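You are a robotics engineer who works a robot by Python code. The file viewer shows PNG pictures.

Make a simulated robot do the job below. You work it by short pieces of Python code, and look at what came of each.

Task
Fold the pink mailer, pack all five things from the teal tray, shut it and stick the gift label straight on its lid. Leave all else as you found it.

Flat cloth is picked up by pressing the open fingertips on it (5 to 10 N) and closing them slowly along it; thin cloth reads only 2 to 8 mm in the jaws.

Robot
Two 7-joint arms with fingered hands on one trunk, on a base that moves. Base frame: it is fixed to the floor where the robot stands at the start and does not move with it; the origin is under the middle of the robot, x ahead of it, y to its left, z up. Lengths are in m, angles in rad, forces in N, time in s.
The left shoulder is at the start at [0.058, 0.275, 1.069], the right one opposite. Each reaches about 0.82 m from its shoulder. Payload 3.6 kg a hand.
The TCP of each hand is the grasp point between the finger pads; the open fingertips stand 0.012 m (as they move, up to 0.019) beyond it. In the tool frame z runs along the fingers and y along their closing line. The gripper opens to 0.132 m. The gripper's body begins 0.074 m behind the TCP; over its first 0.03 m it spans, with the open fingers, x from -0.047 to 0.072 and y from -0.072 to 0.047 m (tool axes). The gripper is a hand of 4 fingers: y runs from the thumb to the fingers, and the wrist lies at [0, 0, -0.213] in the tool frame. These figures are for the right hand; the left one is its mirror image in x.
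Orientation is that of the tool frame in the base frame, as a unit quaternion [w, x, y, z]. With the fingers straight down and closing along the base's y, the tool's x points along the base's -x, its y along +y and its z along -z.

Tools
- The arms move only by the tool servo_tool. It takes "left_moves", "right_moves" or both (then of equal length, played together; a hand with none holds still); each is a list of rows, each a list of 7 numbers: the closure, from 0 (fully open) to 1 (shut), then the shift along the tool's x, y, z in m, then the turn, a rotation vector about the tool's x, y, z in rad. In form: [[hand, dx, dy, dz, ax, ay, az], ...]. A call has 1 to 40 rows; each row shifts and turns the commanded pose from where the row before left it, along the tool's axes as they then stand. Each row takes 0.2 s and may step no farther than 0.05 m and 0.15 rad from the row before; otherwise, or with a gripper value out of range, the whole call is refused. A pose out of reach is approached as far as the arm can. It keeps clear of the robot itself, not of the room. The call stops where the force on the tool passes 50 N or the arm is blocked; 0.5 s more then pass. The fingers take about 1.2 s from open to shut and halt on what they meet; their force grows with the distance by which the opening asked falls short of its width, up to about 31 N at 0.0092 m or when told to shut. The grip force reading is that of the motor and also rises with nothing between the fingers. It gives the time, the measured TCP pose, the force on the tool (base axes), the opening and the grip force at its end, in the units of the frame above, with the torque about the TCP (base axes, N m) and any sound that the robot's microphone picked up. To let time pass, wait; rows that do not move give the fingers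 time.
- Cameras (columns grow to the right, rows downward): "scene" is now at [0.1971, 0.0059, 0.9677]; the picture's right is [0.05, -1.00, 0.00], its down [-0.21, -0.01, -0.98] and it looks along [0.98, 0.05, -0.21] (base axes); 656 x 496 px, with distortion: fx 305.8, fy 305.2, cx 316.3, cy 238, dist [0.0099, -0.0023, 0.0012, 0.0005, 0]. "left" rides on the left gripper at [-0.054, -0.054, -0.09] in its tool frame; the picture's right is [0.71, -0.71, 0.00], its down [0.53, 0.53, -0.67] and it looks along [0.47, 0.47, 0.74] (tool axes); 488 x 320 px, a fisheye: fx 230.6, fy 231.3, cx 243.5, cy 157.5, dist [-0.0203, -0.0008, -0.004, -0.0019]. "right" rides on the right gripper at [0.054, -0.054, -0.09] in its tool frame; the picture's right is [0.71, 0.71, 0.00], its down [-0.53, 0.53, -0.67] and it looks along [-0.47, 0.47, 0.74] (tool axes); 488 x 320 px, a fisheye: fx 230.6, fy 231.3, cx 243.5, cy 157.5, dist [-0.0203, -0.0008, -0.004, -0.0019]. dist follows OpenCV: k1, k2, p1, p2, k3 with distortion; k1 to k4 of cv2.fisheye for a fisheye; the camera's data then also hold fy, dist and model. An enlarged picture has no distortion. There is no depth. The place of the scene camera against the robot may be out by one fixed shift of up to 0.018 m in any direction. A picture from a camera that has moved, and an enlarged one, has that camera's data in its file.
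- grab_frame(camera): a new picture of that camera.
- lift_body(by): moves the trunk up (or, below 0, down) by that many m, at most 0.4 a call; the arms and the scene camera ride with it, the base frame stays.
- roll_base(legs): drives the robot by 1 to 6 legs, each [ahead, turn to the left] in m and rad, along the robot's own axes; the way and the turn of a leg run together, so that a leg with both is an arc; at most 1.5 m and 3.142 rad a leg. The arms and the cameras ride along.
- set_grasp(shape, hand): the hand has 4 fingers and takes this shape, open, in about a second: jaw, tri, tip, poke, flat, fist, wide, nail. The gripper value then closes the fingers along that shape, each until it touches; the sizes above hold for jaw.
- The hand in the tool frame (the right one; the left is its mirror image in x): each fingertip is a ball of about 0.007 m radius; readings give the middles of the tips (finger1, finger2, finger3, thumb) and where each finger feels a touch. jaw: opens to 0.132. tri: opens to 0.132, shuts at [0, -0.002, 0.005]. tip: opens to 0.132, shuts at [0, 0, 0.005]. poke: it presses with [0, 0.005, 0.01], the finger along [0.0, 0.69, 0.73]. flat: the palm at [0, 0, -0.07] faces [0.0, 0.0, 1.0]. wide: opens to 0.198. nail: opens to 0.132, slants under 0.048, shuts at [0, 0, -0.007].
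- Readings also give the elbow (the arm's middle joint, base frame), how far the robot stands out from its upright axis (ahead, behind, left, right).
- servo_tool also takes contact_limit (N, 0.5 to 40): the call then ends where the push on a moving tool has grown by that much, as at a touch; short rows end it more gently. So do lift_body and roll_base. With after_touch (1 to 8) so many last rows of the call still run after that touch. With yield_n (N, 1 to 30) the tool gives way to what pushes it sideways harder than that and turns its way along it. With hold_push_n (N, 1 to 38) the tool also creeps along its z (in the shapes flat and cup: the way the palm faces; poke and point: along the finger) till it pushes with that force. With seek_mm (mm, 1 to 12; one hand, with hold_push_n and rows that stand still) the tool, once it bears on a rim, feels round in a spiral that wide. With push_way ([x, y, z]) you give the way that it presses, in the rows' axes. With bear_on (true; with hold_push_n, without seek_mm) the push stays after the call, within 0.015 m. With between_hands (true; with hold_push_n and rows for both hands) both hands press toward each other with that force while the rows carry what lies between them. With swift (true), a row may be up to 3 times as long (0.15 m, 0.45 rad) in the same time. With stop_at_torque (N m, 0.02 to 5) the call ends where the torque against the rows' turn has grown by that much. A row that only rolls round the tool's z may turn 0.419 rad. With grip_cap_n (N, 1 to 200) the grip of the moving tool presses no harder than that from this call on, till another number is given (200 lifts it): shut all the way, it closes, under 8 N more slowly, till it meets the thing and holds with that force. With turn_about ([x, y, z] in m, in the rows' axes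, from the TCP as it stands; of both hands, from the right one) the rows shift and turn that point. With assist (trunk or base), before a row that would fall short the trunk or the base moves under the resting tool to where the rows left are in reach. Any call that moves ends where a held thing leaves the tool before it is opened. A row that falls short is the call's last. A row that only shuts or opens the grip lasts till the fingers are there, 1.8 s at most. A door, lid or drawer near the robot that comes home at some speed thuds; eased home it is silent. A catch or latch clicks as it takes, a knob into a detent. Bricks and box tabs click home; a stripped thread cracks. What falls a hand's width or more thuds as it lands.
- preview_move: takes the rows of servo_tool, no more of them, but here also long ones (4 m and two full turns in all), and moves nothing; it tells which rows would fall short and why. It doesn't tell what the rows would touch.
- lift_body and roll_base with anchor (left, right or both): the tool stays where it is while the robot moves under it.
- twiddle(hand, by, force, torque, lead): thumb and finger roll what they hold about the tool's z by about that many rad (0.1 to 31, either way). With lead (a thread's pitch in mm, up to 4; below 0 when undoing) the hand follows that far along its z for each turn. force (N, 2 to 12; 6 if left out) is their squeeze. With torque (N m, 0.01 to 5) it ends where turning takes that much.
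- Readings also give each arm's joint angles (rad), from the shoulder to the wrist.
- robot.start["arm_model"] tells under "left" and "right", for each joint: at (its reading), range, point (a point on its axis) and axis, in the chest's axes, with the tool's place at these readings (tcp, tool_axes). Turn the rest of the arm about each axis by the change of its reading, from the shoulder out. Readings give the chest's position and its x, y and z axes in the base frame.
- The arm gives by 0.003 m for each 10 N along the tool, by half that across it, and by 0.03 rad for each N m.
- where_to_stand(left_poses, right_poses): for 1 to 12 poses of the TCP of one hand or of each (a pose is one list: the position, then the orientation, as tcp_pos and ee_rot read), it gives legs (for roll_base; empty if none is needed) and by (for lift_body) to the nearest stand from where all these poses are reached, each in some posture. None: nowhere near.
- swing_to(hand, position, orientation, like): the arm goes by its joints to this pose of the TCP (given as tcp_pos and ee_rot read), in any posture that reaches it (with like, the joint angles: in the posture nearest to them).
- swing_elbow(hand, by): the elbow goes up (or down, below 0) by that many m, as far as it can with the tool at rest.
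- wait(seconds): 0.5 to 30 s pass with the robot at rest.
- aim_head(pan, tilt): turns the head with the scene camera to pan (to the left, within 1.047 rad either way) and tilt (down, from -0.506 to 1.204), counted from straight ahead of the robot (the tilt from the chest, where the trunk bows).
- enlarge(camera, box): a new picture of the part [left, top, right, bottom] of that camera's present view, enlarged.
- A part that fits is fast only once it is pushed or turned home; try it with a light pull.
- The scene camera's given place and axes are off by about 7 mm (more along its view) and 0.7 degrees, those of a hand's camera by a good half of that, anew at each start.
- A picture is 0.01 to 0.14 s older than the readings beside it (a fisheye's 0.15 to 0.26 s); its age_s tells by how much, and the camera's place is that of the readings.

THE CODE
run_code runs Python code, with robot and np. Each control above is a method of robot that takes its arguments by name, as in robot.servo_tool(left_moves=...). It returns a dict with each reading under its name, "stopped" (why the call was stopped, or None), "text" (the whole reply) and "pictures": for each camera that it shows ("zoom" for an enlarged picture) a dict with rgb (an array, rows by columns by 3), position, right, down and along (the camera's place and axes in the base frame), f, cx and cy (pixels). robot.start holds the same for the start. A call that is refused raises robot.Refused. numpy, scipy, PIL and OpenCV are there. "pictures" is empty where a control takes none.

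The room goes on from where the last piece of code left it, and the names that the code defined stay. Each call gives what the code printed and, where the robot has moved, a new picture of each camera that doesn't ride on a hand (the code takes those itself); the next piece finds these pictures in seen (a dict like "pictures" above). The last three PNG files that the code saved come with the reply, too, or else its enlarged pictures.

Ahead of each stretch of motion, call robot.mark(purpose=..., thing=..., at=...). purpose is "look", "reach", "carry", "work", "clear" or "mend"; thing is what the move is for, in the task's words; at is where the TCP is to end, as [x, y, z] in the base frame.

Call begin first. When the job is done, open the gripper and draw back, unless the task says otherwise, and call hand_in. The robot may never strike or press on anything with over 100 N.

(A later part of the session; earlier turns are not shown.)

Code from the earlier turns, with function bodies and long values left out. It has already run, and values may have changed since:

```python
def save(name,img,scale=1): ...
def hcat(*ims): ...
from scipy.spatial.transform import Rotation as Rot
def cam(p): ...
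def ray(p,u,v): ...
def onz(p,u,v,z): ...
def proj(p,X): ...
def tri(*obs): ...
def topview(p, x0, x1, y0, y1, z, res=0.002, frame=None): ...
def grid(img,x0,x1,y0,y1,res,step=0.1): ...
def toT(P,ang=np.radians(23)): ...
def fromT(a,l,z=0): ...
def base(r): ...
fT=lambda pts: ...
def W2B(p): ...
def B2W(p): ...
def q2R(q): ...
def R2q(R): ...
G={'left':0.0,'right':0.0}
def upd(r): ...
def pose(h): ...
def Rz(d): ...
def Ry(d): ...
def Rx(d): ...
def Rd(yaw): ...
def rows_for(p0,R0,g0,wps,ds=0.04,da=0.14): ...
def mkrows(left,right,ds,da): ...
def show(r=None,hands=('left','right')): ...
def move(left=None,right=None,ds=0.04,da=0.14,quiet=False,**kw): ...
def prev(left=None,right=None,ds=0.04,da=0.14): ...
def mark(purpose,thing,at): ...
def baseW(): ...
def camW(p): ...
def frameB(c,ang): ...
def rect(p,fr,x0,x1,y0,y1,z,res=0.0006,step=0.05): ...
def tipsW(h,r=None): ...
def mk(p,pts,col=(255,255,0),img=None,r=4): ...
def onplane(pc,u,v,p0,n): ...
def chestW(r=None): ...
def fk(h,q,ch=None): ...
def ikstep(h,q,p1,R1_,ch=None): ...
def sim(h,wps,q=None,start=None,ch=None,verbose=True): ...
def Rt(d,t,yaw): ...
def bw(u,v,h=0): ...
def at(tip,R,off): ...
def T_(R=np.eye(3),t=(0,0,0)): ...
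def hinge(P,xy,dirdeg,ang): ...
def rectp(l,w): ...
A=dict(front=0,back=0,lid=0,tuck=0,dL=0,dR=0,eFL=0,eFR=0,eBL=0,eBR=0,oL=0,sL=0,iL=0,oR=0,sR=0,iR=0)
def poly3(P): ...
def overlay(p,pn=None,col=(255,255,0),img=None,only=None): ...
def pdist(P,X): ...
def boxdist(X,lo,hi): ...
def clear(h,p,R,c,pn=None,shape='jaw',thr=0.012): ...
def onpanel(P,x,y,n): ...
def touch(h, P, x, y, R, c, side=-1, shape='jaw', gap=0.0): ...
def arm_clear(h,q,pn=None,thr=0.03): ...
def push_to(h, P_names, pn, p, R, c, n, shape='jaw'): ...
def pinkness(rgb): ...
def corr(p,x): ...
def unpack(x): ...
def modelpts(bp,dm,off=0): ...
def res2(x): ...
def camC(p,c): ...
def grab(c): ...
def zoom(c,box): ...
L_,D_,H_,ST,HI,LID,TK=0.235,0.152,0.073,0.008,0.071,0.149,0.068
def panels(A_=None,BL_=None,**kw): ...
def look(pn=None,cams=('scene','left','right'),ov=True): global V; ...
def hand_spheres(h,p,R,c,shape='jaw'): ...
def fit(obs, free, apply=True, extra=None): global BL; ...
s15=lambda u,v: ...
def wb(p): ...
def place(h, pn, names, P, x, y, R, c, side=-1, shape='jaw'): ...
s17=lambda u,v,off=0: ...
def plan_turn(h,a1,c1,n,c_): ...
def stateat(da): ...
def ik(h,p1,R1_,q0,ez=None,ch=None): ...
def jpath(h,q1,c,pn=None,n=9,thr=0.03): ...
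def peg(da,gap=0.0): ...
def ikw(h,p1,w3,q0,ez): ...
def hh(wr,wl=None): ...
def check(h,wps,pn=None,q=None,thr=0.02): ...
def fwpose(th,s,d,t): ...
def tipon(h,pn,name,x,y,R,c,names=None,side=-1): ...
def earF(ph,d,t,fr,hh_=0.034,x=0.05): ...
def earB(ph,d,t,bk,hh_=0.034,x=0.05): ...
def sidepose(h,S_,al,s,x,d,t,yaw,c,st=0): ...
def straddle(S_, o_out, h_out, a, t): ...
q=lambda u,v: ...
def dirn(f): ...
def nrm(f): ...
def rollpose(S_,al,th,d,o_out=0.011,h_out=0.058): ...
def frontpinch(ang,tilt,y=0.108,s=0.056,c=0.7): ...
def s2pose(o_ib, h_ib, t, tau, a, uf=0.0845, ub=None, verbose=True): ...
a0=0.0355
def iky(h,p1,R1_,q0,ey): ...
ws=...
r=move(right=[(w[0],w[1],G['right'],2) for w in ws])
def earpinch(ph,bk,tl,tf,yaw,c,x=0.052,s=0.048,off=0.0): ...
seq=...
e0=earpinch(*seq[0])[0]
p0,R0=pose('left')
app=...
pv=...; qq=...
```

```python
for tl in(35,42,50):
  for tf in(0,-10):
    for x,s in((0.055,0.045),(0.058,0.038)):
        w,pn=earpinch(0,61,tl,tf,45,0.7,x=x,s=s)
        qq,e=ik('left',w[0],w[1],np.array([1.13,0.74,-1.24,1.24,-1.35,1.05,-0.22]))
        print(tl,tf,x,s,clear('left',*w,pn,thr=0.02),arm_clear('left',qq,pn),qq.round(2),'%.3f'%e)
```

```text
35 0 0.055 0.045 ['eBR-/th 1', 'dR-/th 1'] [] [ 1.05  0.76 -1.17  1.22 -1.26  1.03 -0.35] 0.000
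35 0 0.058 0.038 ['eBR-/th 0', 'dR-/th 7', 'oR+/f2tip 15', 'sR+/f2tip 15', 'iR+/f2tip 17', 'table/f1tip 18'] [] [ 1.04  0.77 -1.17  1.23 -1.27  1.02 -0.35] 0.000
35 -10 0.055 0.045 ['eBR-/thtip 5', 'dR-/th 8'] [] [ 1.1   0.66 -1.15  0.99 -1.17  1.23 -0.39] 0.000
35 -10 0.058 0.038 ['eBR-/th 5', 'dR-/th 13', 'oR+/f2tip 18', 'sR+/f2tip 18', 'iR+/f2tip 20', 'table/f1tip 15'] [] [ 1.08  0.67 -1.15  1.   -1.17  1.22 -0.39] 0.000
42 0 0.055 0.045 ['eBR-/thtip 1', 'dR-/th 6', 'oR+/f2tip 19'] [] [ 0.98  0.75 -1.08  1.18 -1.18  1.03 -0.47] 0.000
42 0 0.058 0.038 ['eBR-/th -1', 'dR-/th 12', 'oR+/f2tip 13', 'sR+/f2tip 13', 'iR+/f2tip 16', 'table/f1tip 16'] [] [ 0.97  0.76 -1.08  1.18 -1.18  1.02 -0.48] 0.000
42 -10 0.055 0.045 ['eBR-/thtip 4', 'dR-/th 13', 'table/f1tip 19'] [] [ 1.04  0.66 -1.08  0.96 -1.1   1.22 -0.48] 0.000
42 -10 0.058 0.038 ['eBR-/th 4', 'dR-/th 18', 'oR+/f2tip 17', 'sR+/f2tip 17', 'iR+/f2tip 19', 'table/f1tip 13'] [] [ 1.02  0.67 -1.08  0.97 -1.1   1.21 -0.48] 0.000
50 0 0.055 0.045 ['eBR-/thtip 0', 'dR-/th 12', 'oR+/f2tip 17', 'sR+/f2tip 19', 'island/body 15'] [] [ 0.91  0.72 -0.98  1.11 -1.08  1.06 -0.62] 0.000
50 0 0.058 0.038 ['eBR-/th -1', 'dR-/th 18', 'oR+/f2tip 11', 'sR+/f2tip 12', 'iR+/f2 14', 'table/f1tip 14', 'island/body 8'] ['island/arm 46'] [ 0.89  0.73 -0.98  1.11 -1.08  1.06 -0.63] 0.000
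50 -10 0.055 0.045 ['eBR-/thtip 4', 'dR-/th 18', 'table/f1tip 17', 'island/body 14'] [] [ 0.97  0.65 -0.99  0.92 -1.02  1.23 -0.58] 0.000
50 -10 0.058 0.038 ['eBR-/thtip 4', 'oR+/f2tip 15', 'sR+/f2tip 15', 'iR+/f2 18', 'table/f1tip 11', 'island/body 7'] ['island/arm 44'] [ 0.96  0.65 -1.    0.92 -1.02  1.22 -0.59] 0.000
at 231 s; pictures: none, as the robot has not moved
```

```python
def sweep(h,wps,pn=None,start=None,n=6,thr=0.012,skip=()):
    p,R=(start or pose(h))[:2]; c=G[h] if start is None or len(start)<3 else start[2]
    for k,w in enumerate(wps):
        worst={}
        rv=Rot.from_matrix(R.T@w[1]).as_rotvec()
        for f in np.linspace(0,1,n+1)[1:]:
            for s in clear(h,p+(w[0]-p)*f,R@Rot.from_rotvec(rv*f).as_matrix(),min(0.92,c+(w[2]-c)*f),pn,thr=thr):
                nm,v=s.rsplit(' ',1); key=nm.split('/')[0].rstrip('+-')
                if key in skip: continue
                if key not in worst or int(v)<worst[key][0]: worst[key]=(int(v),nm)
        print('  leg',k,np.round(w[0],3),list(worst.values())); p,R,c=w[:3]
kw=dict(x=0.055,s=0.045)
e0=earpinch(0,61,40,-8,45,0.68,**kw)[0]
p0,R0=pose('left')
app=[(p0+[0.0,0,0.003],R0,0.72,3),(p0+[0.012,0.004,0.045],R0,0.7),(np.array([0.075,0.24,0.935]),Rt(-90,22,85),0.62),(e0[0]+[0.008,0.052,0.036],e0[1],0.62),(e0[0],e0[1],0.68)]
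sweep('left',app,thr=0.02); check('left',app[2:])
p,R=pose('right')
mark('mend','pink mailer: anchor the box',p+[0.001,0,-0.004])
r=move(right=[(p+[0.0005,0,-0.004],R,G['right']+0.03,2)])
print([(wb(t)-[0,L_/2,0]).round(3) for t in tipsW('right')])
```

```text
leg 0 [-0.024  0.112  0.878] [(-1, 'front-/f1tip')]
  leg 1 [-0.012  0.116  0.92 ] [(4, 'front-/f1tip')]
  leg 2 [0.075 0.24  0.935] [(18, 'front+/f1tip')]
  leg 3 [0.156 0.301 0.902] []
  leg 4 [0.148 0.249 0.866] [(3, 'eBR-/thtip'), (10, 'dR-/th'), (19, 'table/f1tip')]
left elbow [-0.09  0.55  1.19] wrist [0.07 0.32 1.13] min elbow y 0.40 err 0.000 [ 1.26  0.95 -1.33  1.73 -1.45  1.07  0.88]
      [0.075 0.24  0.935] [] [] Rf3/Lf3 210
left elbow [-0.09  0.52  1.12] wrist [0.18 0.44 1.06] min elbow y 0.52 err 0.000 [ 1.07  0.79 -1.08  1.02 -1.08  1.28 -0.5 ]
      [0.156 0.301 0.902] [] [] Rf3tip/Lf3tip 295
left elbow [-0.09  0.5   1.1 ] wrist [0.17 0.39 1.03] min elbow y 0.50 err 0.000 [ 1.05  0.69 -1.11  1.02 -1.12  1.18 -0.45]
      [0.148 0.249 0.866] ['eBR-/thtip 4', 'dR-/th 10', 'table/f1tip 19'] [] Rf3tip/Lf3tip 249
t 232.0 stopped: None
right p [-0.0057 -0.0423  0.8899] z [ 0.44  0.24 -0.87] y [-0.64  0.76 -0.11] F [-4.6 -1.8 13.2] gap 0.0826 gf 0.2 elb [-0.1  -0.37  1.17] q [ 1.24  0.93 -1.6   2.29 -2.5   1.12  2.7 ]
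  > left_touch: [[-0.0053, -0.002, -0.0003], [0.0018, 0.0061, 0.0002], [0.009, 0.0043, 0.0082], [-0.0032, -0.0062, 0.0057]]
  > right_touch: [-, -, [-0.0574, 0.0037, 0.0117], -]
  > right joints allow a turn about the tool's z of: [1.396, -6.283]
  > stops so far: 1
[array([0.082, 0.024, 0.041]), array([ 0.084, -0.04 ,  0.057]), array([ 0.02 , -0.036,  0.089]), array([0.024, 0.032, 0.068])]
at 232 s; pictures: scene
```

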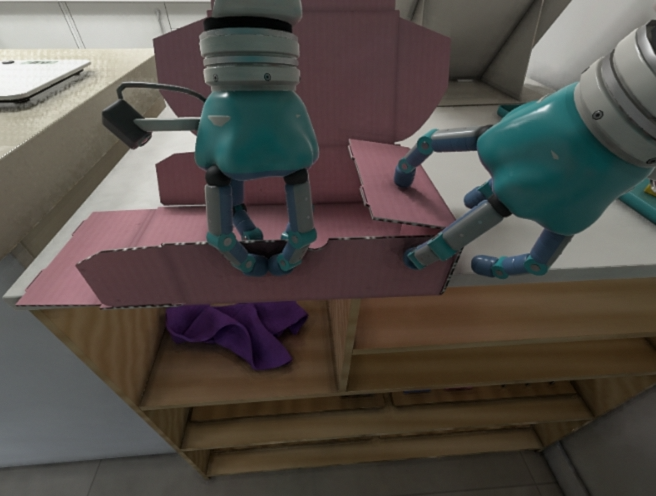

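```python
mark('reach','pink mailer: back left ear',app[3][0])
p0,R0=pose('left')
app[0]=(p0,R0,0.7,1)
r=move(left=app[:4]); show(r,('right',))
look(panels())
```

```text
t 238.3 stopped: None
left p [0.1565 0.3013 0.9023] z [-0.11 -0.65 -0.75] y [-0.77  0.54 -0.34] F [-0.1 -0.4  0.3] gap 0.0507 gf 0.1 elb [-0.09  0.52  1.12] q [ 1.06  0.79 -1.05  1.02 -1.09  1.3  -0.48]
  > right_touch: [-, [-0.0029, 0.0463, 0.0075], [-0.0513, 0.0043, 0.0123], -]
  > left joints allow a turn about the tool's z of: [2.443, -4.189]
  > stops so far: 1
t 238.3 stopped: None
right p [-0.0037 -0.0399  0.8924] z [ 0.44  0.25 -0.86] y [-0.65  0.75 -0.12] F [ 0.2  4.  17.6] gap 0.084 gf 0.1 elb [-0.1  -0.37  1.17] q [ 1.24  0.93 -1.6   2.29 -2.5   1.11  2.7 ]
  > right_touch: [-, [-0.0029, 0.0463, 0.0075], [-0.0513, 0.0043, 0.0123], -]
  > left joints allow a turn about the tool's z of: [2.443, -4.189]
  > stops so far: 1
at 238 s; pictures: scene, a.png, b.png
```

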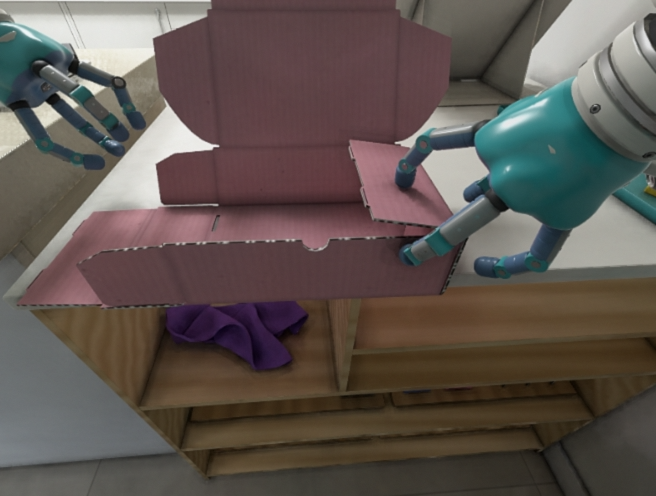

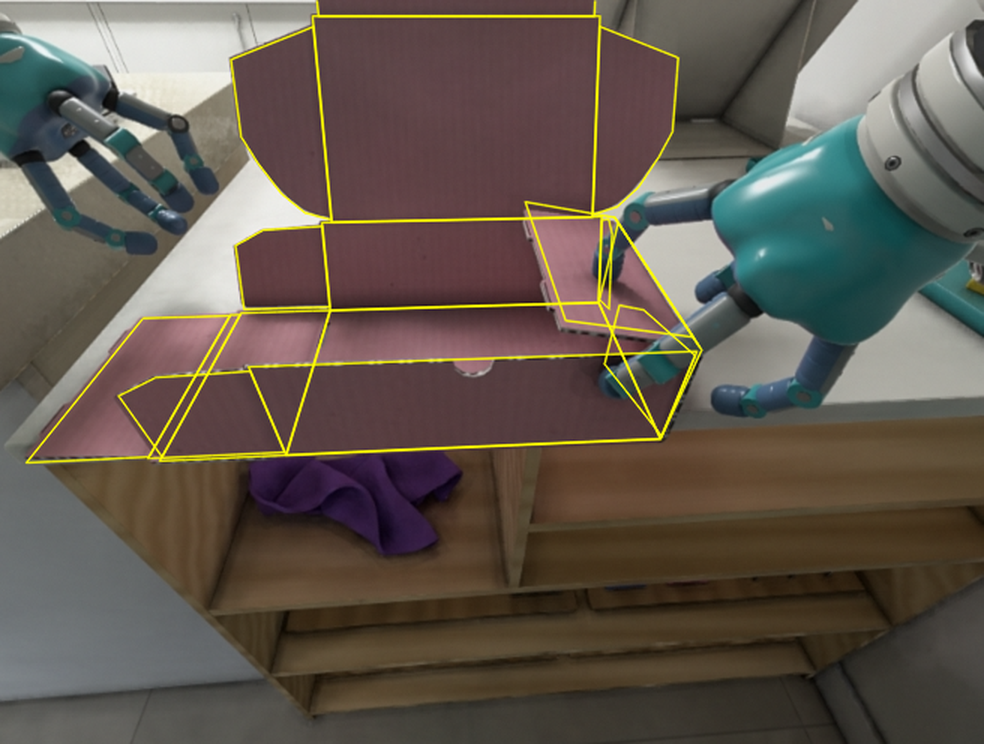

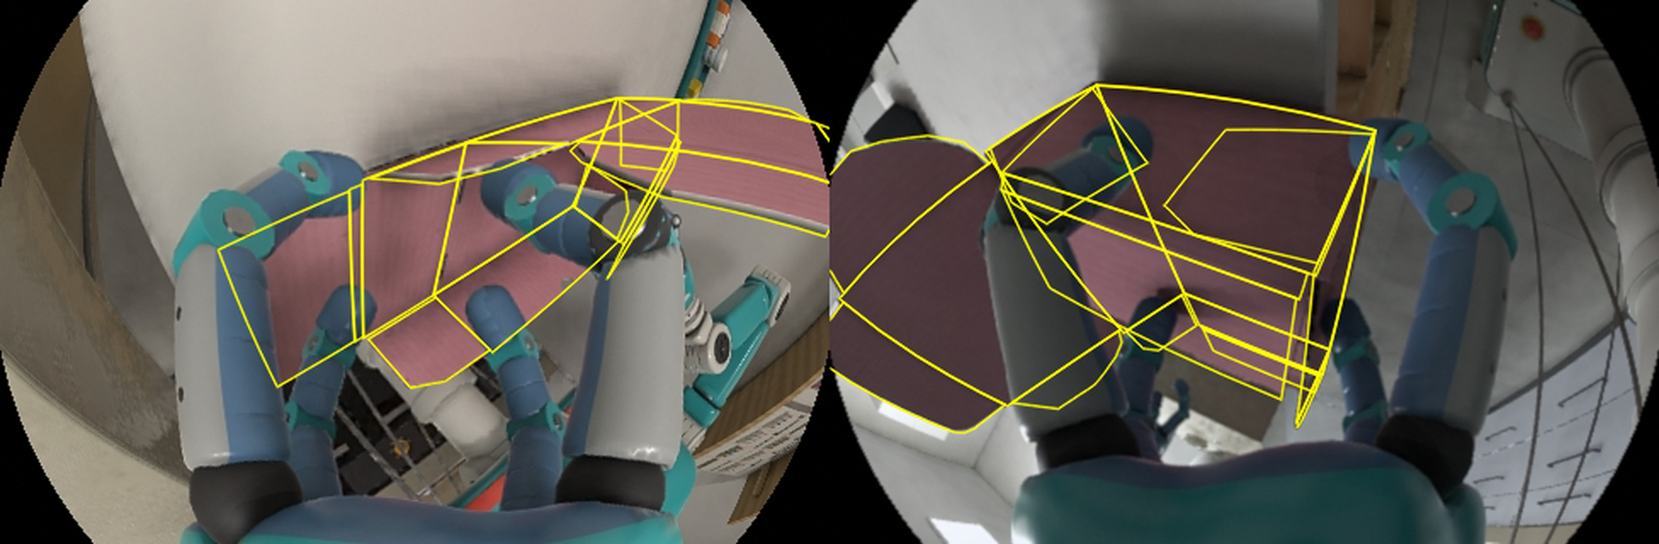

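```python
seq=[(0,61,40,-8,45,0.70),(22,61,33,-5,66,0.77),(48,61,21,0,90,0.78),(72,61,9,3,114,0.78),(92,61,0,5,135,0.78)]
ww=[earpinch(*s,**kw) for s in seq]
for w,pn in ww: print(w[0].round(3),clear('left',*w,pn,thr=0.015))
mark('work','pink mailer: fold the back left ear in',ww[-1][0][0])
r=move(left=[(*ww[0][0],3)]+[w for w,_ in ww[1:]]); show(r,('right',))
look(panels(eBR=88))
```

```text
[0.148 0.249 0.866] ['eBR-/thtip 4', 'dR-/th 10']
[0.13  0.244 0.877] ['eBR-/thtip 3', 'dR-/th 10']
[0.112 0.229 0.887] ['eBR-/thtip 3']
[0.102 0.208 0.893] ['eBR-/thtip 4']
[0.099 0.188 0.894] ['eBR-/thtip 5']
t 242.2 stopped: None
left p [0.1002 0.187  0.8918] z [ 0.09 -0.   -1.  ] y [-0.7  -0.71 -0.07] F [ 1.7  0.8 -1.7] gap 0.0289 gf 0.1 elb [-0.04  0.44  1.19] q [ 1.44  0.59 -1.54  1.51 -1.7   1.24  2.04]
  > left_touch: [[-0.0072, 0.0041, 0.0019], [-0.0013, 0.0047, -0.0006], [0.0036, -0.0026, -0.0014], [0.0043, -0.0087, 0.0015]]
  > right_touch: [-, [-0.0029, 0.0475, 0.0089], [-0.0494, 0.0048, 0.0117], -]
  > left joints allow a turn about the tool's z of: [4.887, -0.873]
  > stops so far: 1
t 242.2 stopped: None
right p [-0.0036 -0.0402  0.8927] z [ 0.44  0.25 -0.86] y [-0.65  0.76 -0.11] F [ 0.3  2.7 19.4] gap 0.0831 gf 0.1 elb [-0.1  -0.36  1.17] q [ 1.24  0.93 -1.6   2.29 -2.5   1.11  2.7 ]
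  > left_touch: [[-0.0072, 0.0041, 0.0019], [-0.0013, 0.0047, -0.0006], [0.0036, -0.0026, -0.0014], [0.0043, -0.0087, 0.0015]]
  > right_touch: [-, [-0.0029, 0.0475, 0.0089], [-0.0494, 0.0048, 0.0117], -]
  > left joints allow a turn about the tool's z of: [4.887, -0.873]
  > stops so far: 1
at 242 s; pictures: scene, a.png, b.png
```

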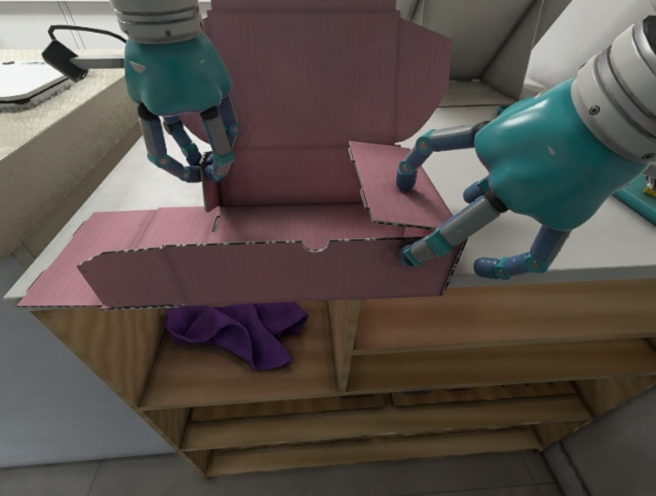

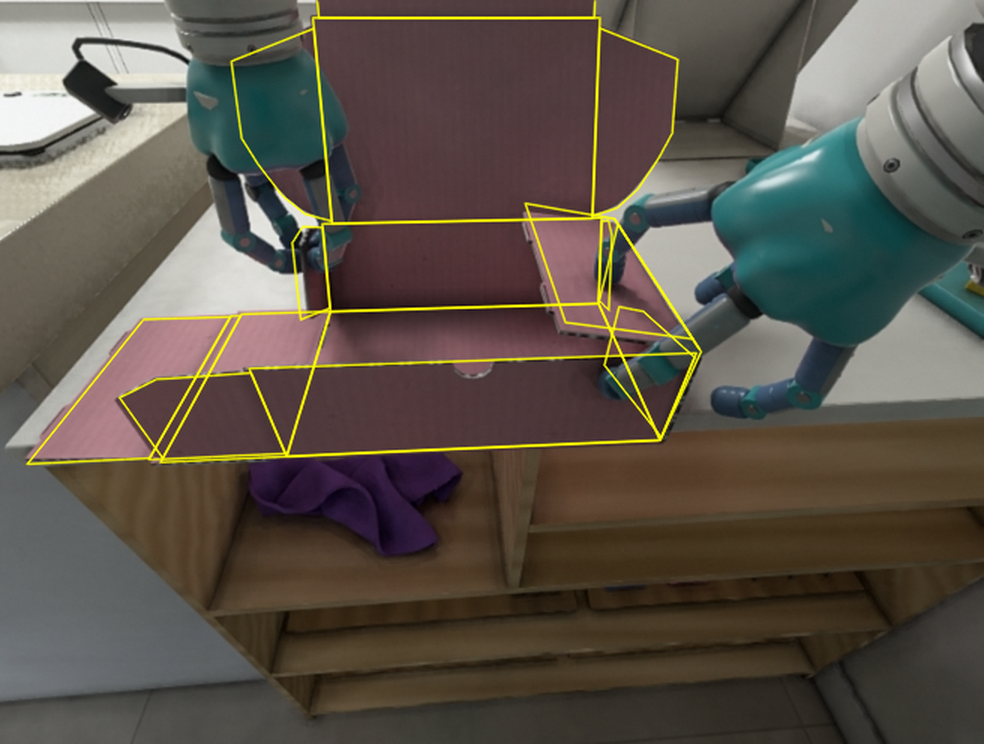

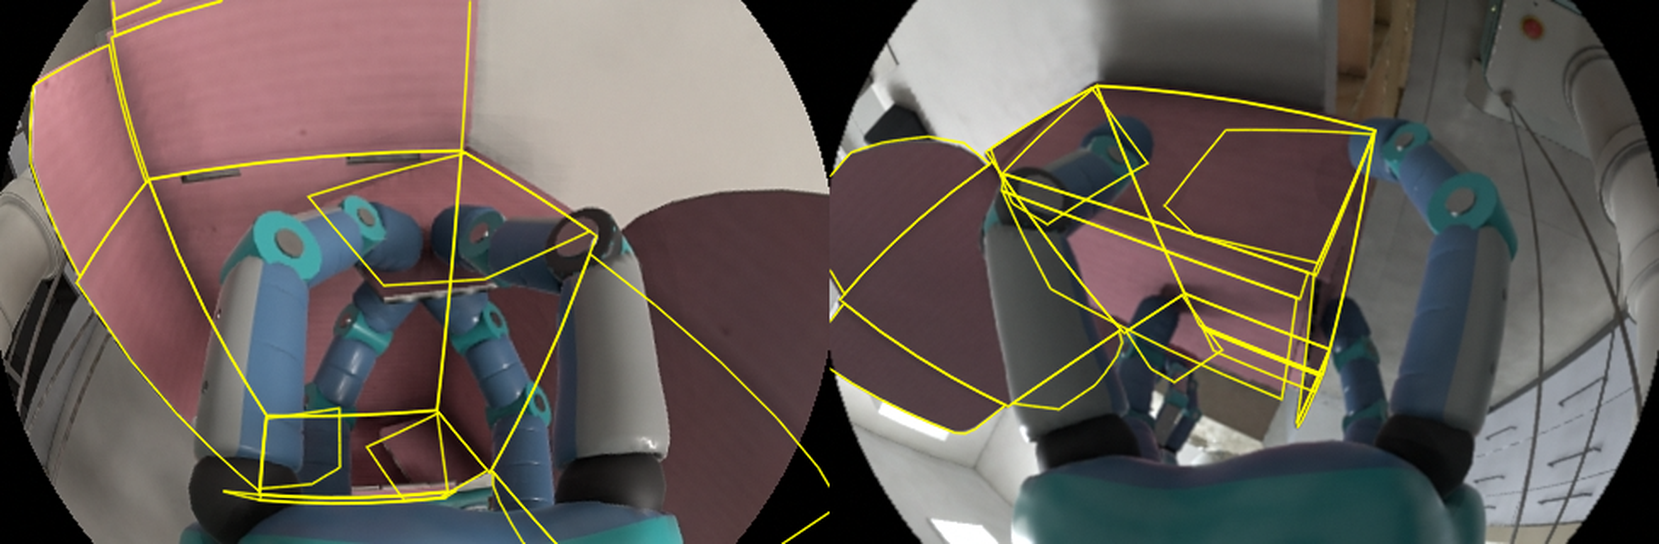

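```python
ww=[earpinch(93,bk,0,tf,135,1.0,**kw) for bk,tf in((62,5),(70,10),(79,16))]
p0,R0=pose('left'); d0=p0-earpinch(93,62,0,5,135,1.0,**kw)[0][0]; print(d0)
mark('work','pink mailer: lever the back wall upright',ww[-1][0][0])
r=move(left=[(p0,R0,1.0,1)]+[(w[0]+d0,w[1],1.0,2) for w,_ in ww[1:]],grip_cap_n=22); show(r,('right',))
look(panels(eBR=93,back=79))
```

```text
[ 0.002  -0.0005 -0.0017]
t 243.1 stopped: stopped in row 1 (left hand): the held thing left the tool; the commanded pose is now the measured one
left p [0.1005 0.1872 0.8919] z [ 0.09 -0.   -1.  ] y [-0.7  -0.71 -0.06] F [-0.1  0.6 -0.1] gap 0.0239 gf 19.7 elb [-0.04  0.44  1.19] q [ 1.44  0.59 -1.53  1.51 -1.7   1.24  2.04]
  > left_touch: [[-0.0053, 0.0037, 0.0062], [-0.0026, 0.0052, 0.003], [0.004, -0.0035, 0.0032], [0.0025, -0.0065, -0.0004]]
  > right_touch: [-, [-0.0032, 0.0468, 0.01], [-0.0356, 0.004, 0.0118], -]
  > left joints allow a turn about the tool's z of: [5.061, -1.396]
  > stops so far: 1
  > stopped in row 1 (left hand): the held thing left the tool; the commanded pose is now the measured one
t 243.1 stopped: stopped in row 1 (left hand): the held thing left the tool; the commanded pose is now the measured one
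right p [-0.0034 -0.0398  0.8976] z [ 0.46  0.26 -0.85] y [-0.65  0.75 -0.12] F [-0.8  0.4  9.7] gap 0.0795 gf 0.1 elb [-0.1  -0.37  1.17] q [ 1.24  0.94 -1.59  2.3  -2.52  1.11  2.7 ]
  > left_touch: [[-0.0053, 0.0037, 0.0062], [-0.0026, 0.0052, 0.003], [0.004, -0.0035, 0.0032], [0.0025, -0.0065, -0.0004]]
  > right_touch: [-, [-0.0032, 0.0468, 0.01], [-0.0356, 0.004, 0.0118], -]
  > left joints allow a turn about the tool's z of: [5.061, -1.396]
  > stops so far: 1
  > stopped in row 1 (left hand): the held thing left the tool; the commanded pose is now the measured one
at 243 s; pictures: scene, a.png, b.png
```

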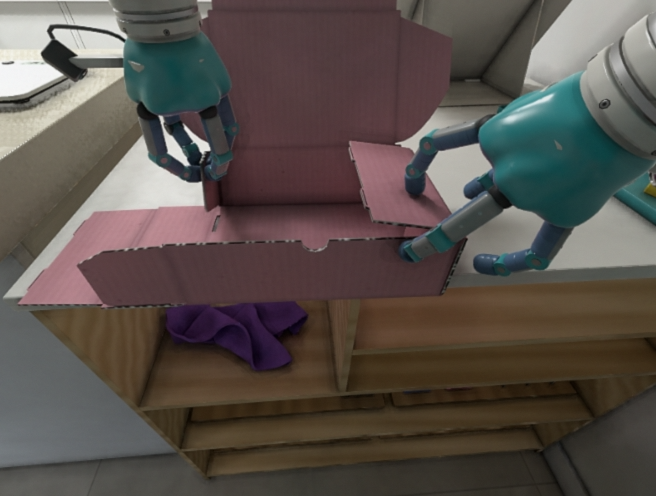

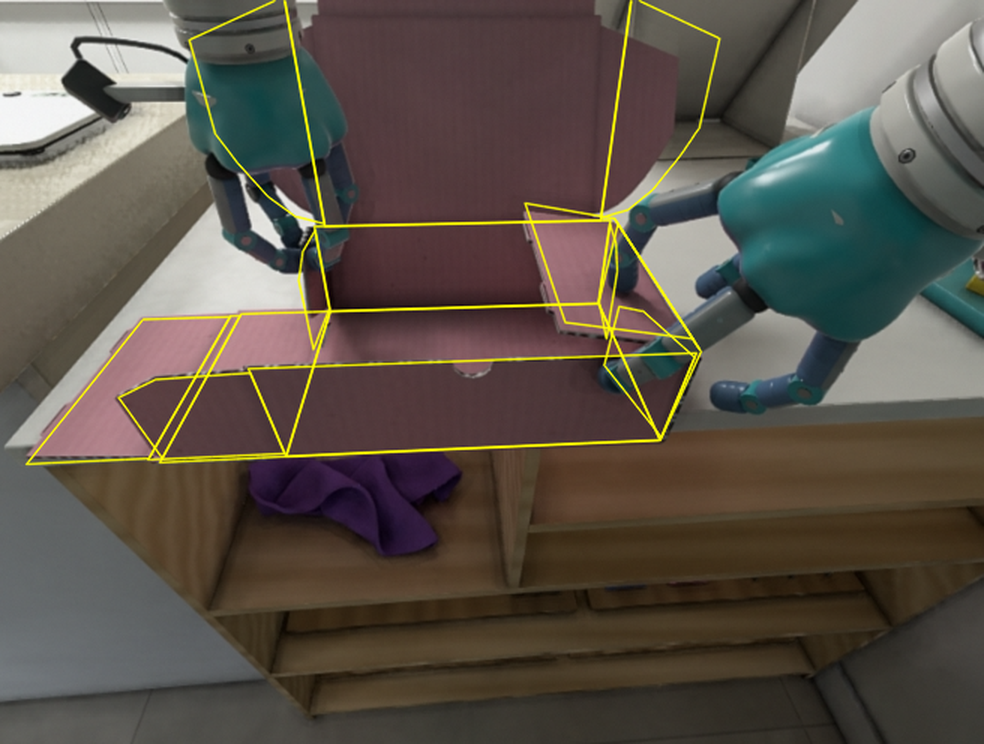

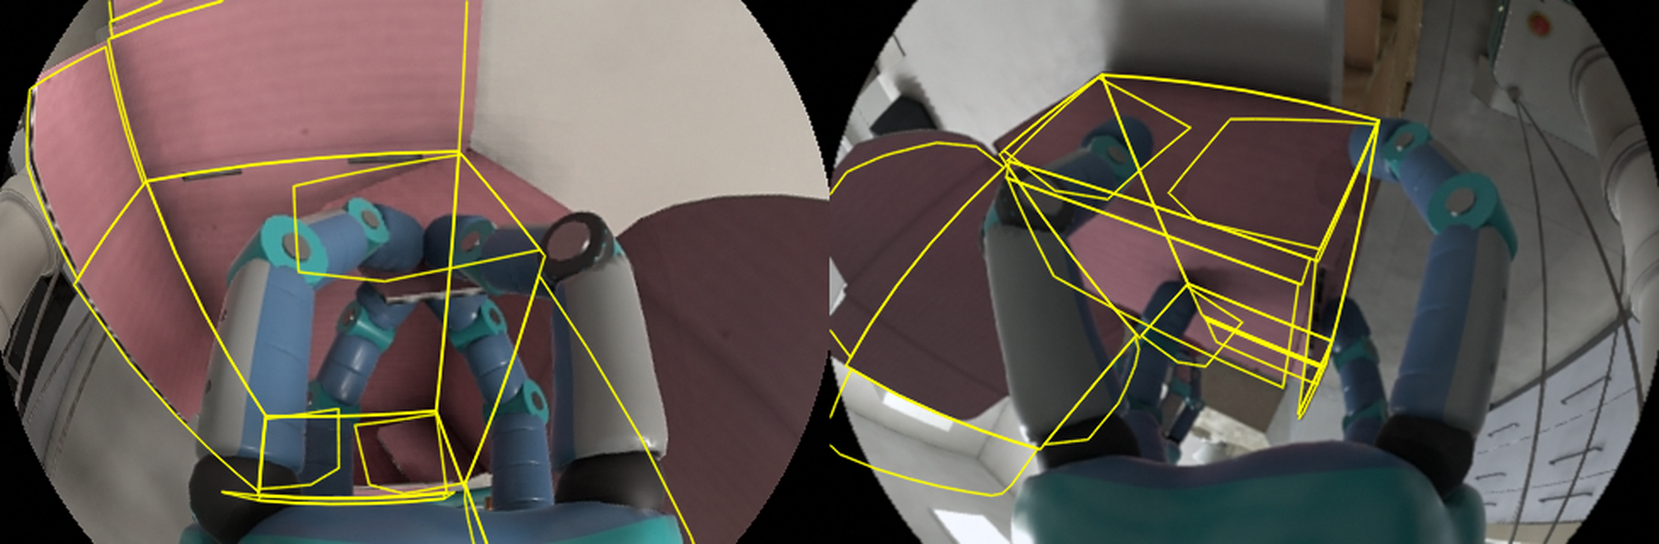

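```python
print([(wb(t)-[0,L_/2,0]).round(3) for t in tipsW('right')],G)
p0,R0=pose('left'); d0=p0-earpinch(93,62,0,5,135,1.0,**kw)[0][0]
r=move(left=[(w[0]+d0,w[1],1.0,2) for w,_ in ww[1:]],grip_cap_n=22); show(r,('right',))
print([(wb(t)-[0,L_/2,0]).round(3) for t in tipsW('right')])
look(panels(eBR=93,back=79))
```

```text
[array([0.081, 0.023, 0.045]), array([ 0.083, -0.043,  0.063]), array([ 0.029, -0.027,  0.088]), array([0.02 , 0.03 , 0.076])] {'left': 1.0, 'right': 0.3717240210620837}
t 244.4 stopped: None
left p [0.0826 0.186  0.8827] z [ 0.28  0.   -0.96] y [-0.68 -0.71 -0.2 ] F [0.7 0.2 3.1] gap 0.0233 gf 21.7 elb [-0.04  0.45  1.19] q [ 1.43  0.63 -1.6   1.74 -1.98  1.2   2.32]
  > left_touch: [[-0.0051, 0.0034, 0.0055], [-0.0027, 0.0054, 0.0046], [0.0045, -0.0032, 0.003], [0.0029, -0.0078, 0.0]]
  > right_touch: [-, [-0.003, 0.041, 0.008], [-0.0458, 0.0037, 0.0134], -]
  > left joints allow a turn about the tool's z of: [5.411, -1.396]
  > stops so far: 1
t 244.4 stopped: None
right p [-0.0028 -0.0408  0.8934] z [ 0.44  0.25 -0.86] y [-0.65  0.76 -0.11] F [-2.  -1.2  1.7] gap 0.0807 gf 0.1 elb [-0.1  -0.37  1.17] q [ 1.24  0.93 -1.6   2.29 -2.51  1.11  2.7 ]
  > left_touch: [[-0.0051, 0.0034, 0.0055], [-0.0027, 0.0054, 0.0046], [0.0045, -0.0032, 0.003], [0.0029, -0.0078, 0.0]]
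  > right_touch: [-, [-0.003, 0.041, 0.008], [-0.0458, 0.0037, 0.0134], -]
  > left joints allow a turn about the tool's z of: [5.411, -1.396]
  > stops so far: 1
[array([0.081, 0.024, 0.041]), array([ 0.08 , -0.039,  0.061]), array([ 0.022, -0.032,  0.089]), array([0.02 , 0.031, 0.072])]
at 245 s; pictures: scene, a.png, b.png
```

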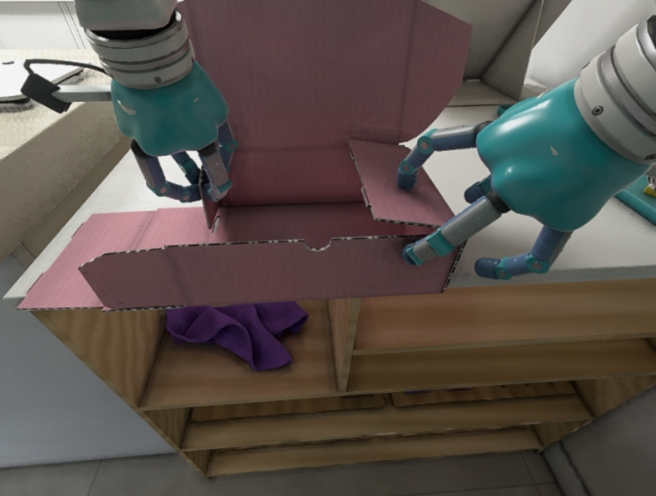

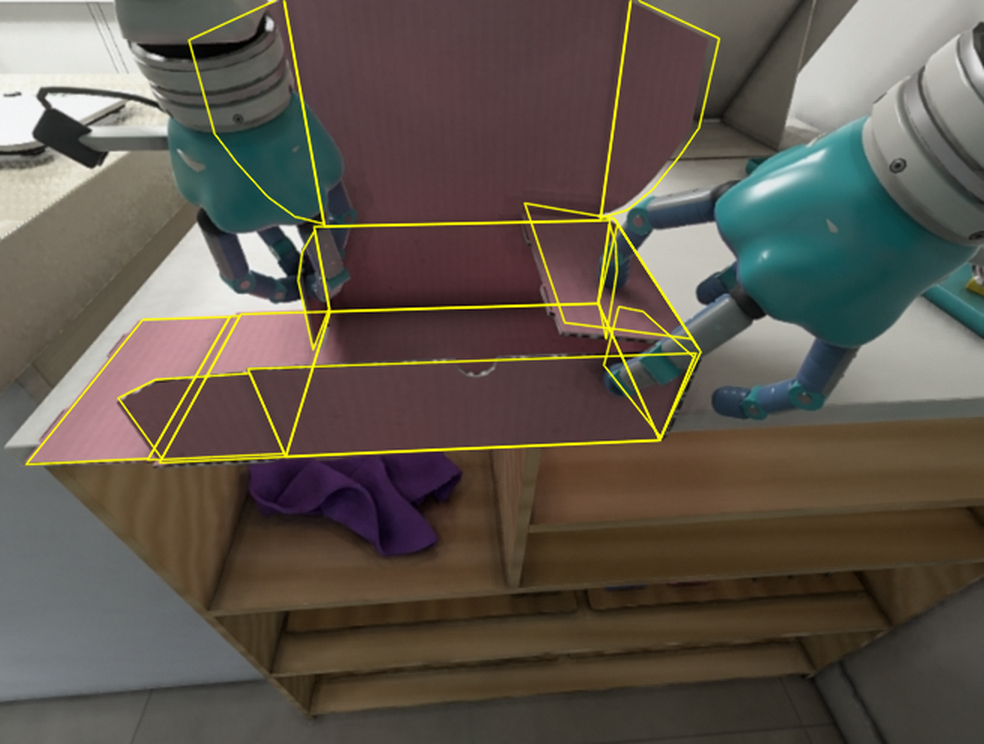

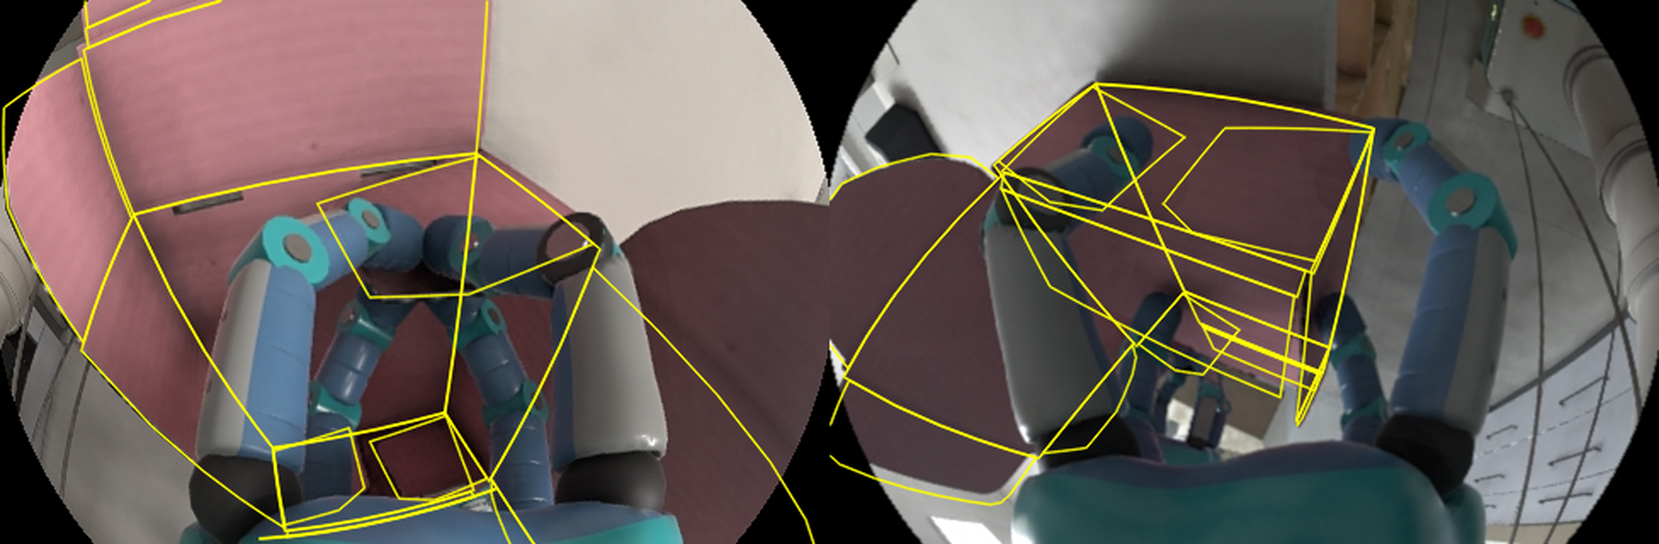

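```python
w=earpinch(93,88,0,21,135,1.0,**kw)[0]
p,R=pose('right')
mark('work','pink mailer: lever the back wall upright',w[0]+d0)
r=move(left=[(w[0]+d0+[0.001,0,0],w[1],1.0,2)],right=[(p+[-0.004,0,0],R,G['right'],2)],grip_cap_n=22)
print([(wb(t)-[0,L_/2,0]).round(3) for t in tipsW('right')])
A.update(back=88,eBR=93,eBL=95,eFL=100,front=89,sL=42,iL=42)
look(panels())
z1=zoom('scene',[280,100,500,310])
save('c.png',z1['rgb'],1.6)
```

```text
t 245.6 stopped: None
left p [0.0717 0.1857 0.8737] z [ 0.37 -0.01 -0.93] y [-0.66 -0.7  -0.25] F [ 0.1 -0.3  4.9] gap 0.0239 gf 22.2 elb [-0.04  0.45  1.18] q [ 1.41  0.64 -1.64  1.84 -2.15  1.2   2.45]
right p [-0.0066 -0.0405  0.8932] z [ 0.45  0.25 -0.86] y [-0.64  0.76 -0.11] F [ 0.1 -0.5  2.5] gap 0.0841 gf 0.0 elb [-0.11 -0.37  1.16] q [ 1.18  0.92 -1.54  2.3  -2.51  1.15  2.66]
  > left_touch: [[-0.0063, 0.004, 0.0059], [-0.0031, 0.0048, 0.0038], [0.0032, -0.0023, 0.0045], [0.004, -0.0061, 0.0001]]
  > right_touch: [-, [-0.004, 0.0444, 0.0083], [-0.0533, 0.004, 0.0128], -]
  > left joints allow a turn about the tool's z of: [4.712, -1.222]
  > right joints allow a turn about the tool's z of: [1.396, -6.283]
  > stops so far: 1
[array([0.085, 0.023, 0.041]), array([ 0.086, -0.041,  0.061]), array([ 0.022, -0.037,  0.092]), array([0.024, 0.031, 0.072])]
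at 246 s; pictures: scene, a.png, b.png, c.png
```

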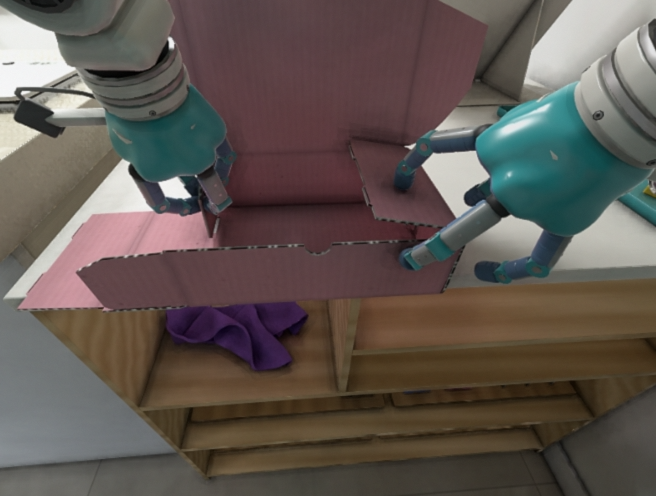

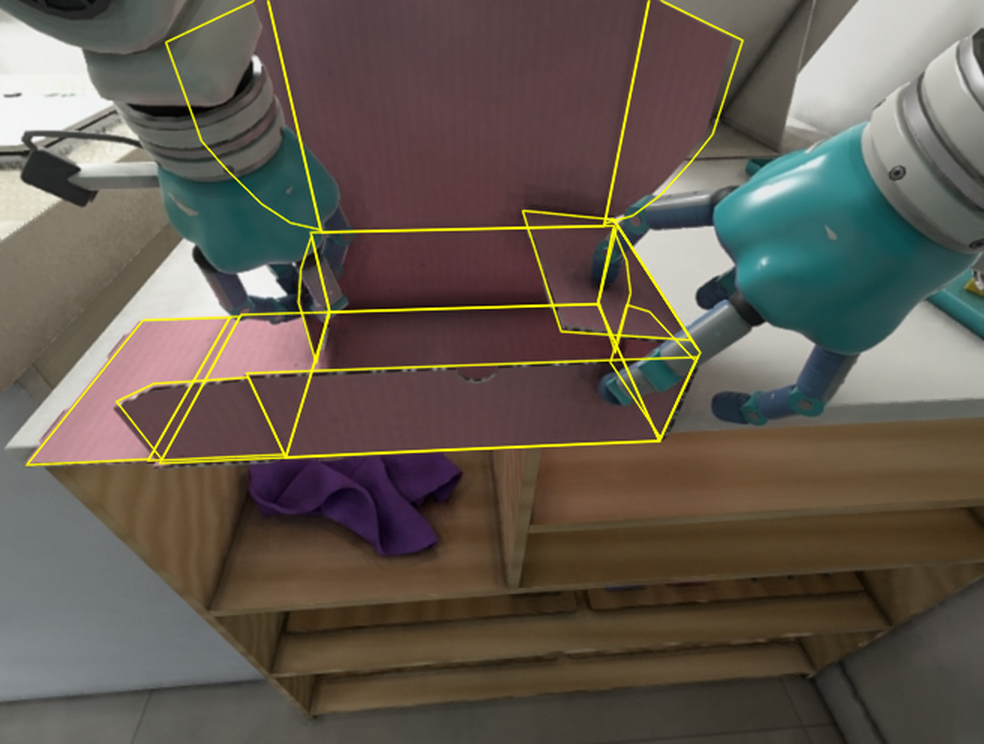

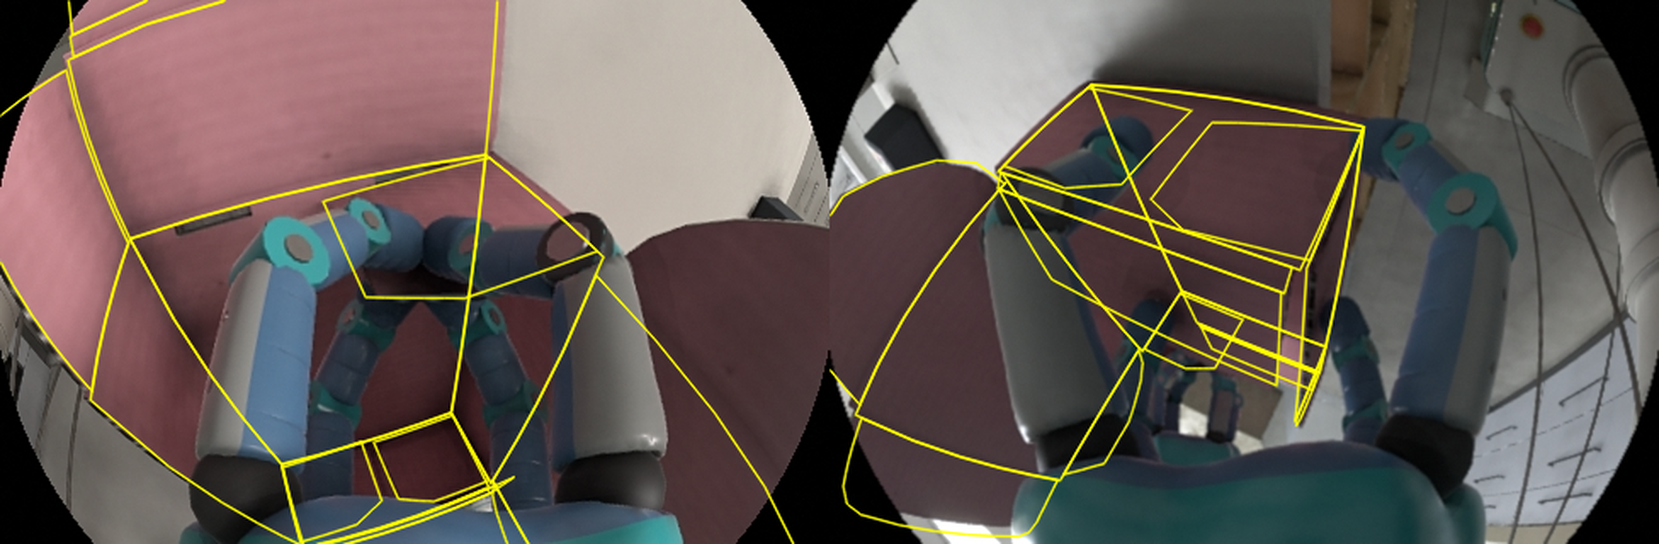

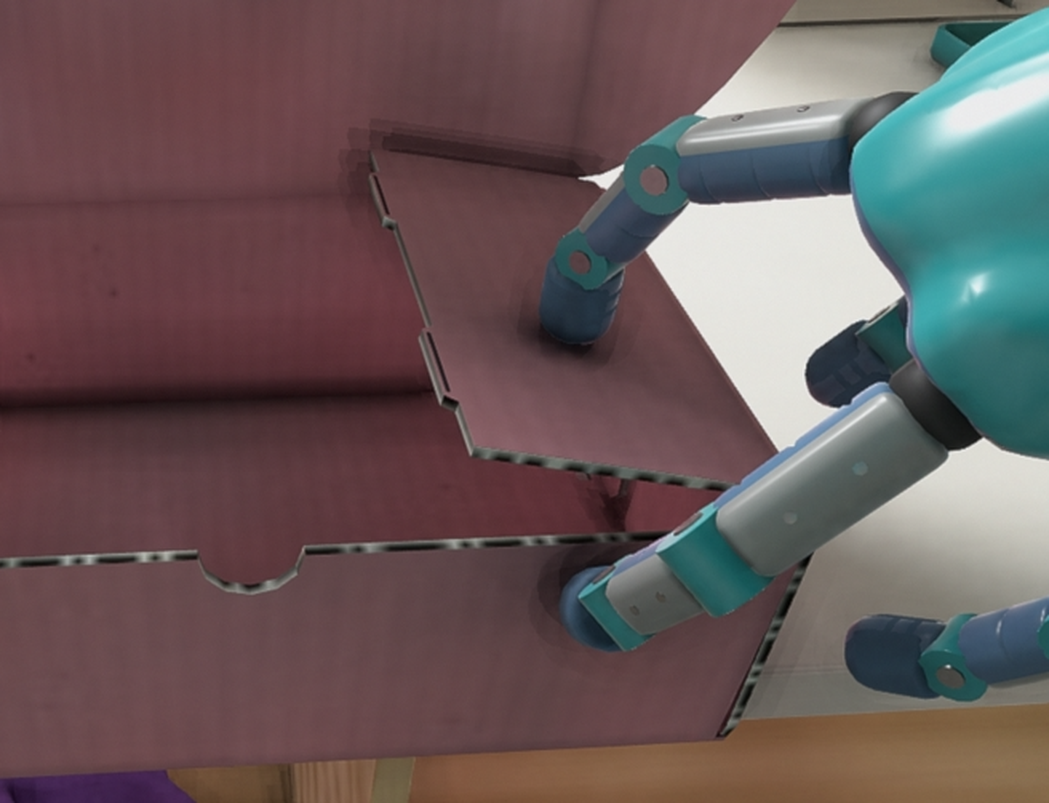

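```python
def s2roll(th,d,tau,o_out=0.0115,h_out=0.06,uf=0.0858,al=89):
    root=0.075*dirn(al)+0.008*dirn(al+th/2); tip=root+d*dirn(al+th)+0.0085*nrm(al+th)
    v=tip-np.array([o_out,h_out]); a=np.linalg.norm(v)/2; t=np.degrees(np.arctan2(v[1],-v[0]))
    print('th',th,'a %.3f t %.0f'%(a,t),end='')
    return s2pose(tip[0],tip[1],t,tau,a,uf=uf)
st=[(92,0.040,23,0.016,0.066),(108,0.042,17,0.013,0.063),(124,0.042,9,0.0115,0.06)]
ws=[s2roll(*s) for s in st]
qq=None;pv=None
for s,w in zip(st,ws):
    pn=panels(sL=s[0]/2,iL=s[0]/2); qq=sim('right',[w],q=qq,start=pv); pv=w[:2]
    print('    ',round(w[2],2),clear('right',*w,pn,thr=0.008),arm_clear('right',qq,pn),hh(w))
mark('work','pink mailer: roll the right inner wall over',ws[-1][0])
r=move(right=[(*w,2) for w in ws]); show(r,('left',))
print([(wb(t)-[0,L_/2,0]).round(3) for t in tipsW('right')])
z1=zoom('scene',[280,100,500,310])
save('c.png',z1['rgb'],1.6)
```

```text
th 92 a 0.032 t 20  of,if,ib,ob [((0.086), (0.007), (0.042)), ((0.086), (-0.053), (0.065)), ((0.026), (-0.044), (0.088)), ((0.026), (0.016), (0.066))]
th 108 a 0.031 t 12  of,if,ib,ob [((0.086), (0.009), (0.045)), ((0.086), (-0.051), (0.058)), ((0.026), (-0.048), (0.076)), ((0.026), (0.013), (0.063))]
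th 124 a 0.029 t 3  of,if,ib,ob [((0.086), (0.011), (0.051)), ((0.086), (-0.046), (0.054)), ((0.029), (-0.046), (0.063)), ((0.029), (0.012), (0.06))]
right elbow [-0.11 -0.37  1.15] wrist [-0.09 -0.1   1.08] min elbow y -0.37 err 0.000 [ 1.17  0.93 -1.52  2.26 -2.45  1.05  2.65]
     0.41 ['front-/f2tip -1', 'eFL-/f1tip 3', 'oL-/f1tip 3', 'iL-/f3tip -1'] [] Rf3/Lbody 139
right elbow [-0.08 -0.34  1.17] wrist [-0.07 -0.07  1.09] min elbow y -0.36 err 0.000 [ 1.28  0.84 -1.55  2.17 -2.22  1.13  2.55]
     0.44 ['front-/f2tip -1', 'eFL-/f1tip 4', 'oL-/thtip 2', 'sL-/th 7', 'iL-/f3tip -1'] [] Rf3/Lbody 130
right elbow [-0.07 -0.31  1.19] wrist [-0.04 -0.04  1.09] min elbow y -0.33 err 0.000 [ 1.37  0.75 -1.57  2.04 -1.96  1.22  2.43]
     0.49 ['front-/f2tip -1', 'eFL-/f1tip 5', 'oL-/thtip 1', 'sL+/th 6', 'iL-/f3tip -1'] [] Rf3/Lbody 126
t 247.4 stopped: None
right p [-0.0086 -0.0296  0.8834] z [ 0.15  0.05 -0.99] y [-0.7   0.71 -0.07] F [-0.6 -1.8  1.9] gap 0.0539 gf 5.3 elb [-0.07 -0.32  1.18] q [ 1.36  0.76 -1.57  2.05 -1.96  1.24  2.42]
  > left_touch: [[-0.0064, 0.0032, 0.0063], [-0.0029, 0.005, 0.0042], [0.0036, -0.0035, 0.0024], [0.0032, -0.0064, -0.0003]]
  > right_touch: [[0.0225, -0.0044, 0.0041], [-0.0036, 0.0233, 0.0054], [-0.0241, -0.0042, 0.0104], [-0.003, -0.0312, 0.0047]]
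  > right joints allow a turn about the tool's z of: [1.047, -5.934]
  > stops so far: 1
t 247.4 stopped: None
left p [0.0729 0.1879 0.8735] z [ 0.37 -0.01 -0.93] y [-0.66 -0.71 -0.26] F [0.2 1.8 3.9] gap 0.0239 gf 22.5 elb [-0.05  0.45  1.18] q [ 1.41  0.64 -1.64  1.84 -2.15  1.2   2.45]
  > left_touch: [[-0.0064, 0.0032, 0.0063], [-0.0029, 0.005, 0.0042], [0.0036, -0.0035, 0.0024], [0.0032, -0.0064, -0.0003]]
  > right_touch: [[0.0225, -0.0044, 0.0041], [-0.0036, 0.0233, 0.0054], [-0.0241, -0.0042, 0.0104], [-0.003, -0.0312, 0.0047]]
  > right joints allow a turn about the tool's z of: [1.047, -5.934]
  > stops so far: 1
[array([0.077, 0.003, 0.055]), array([ 0.077, -0.033,  0.055]), array([ 0.04 , -0.033,  0.063]), array([0.035, 0.009, 0.059])]
at 247 s; pictures: scene, c.png
```

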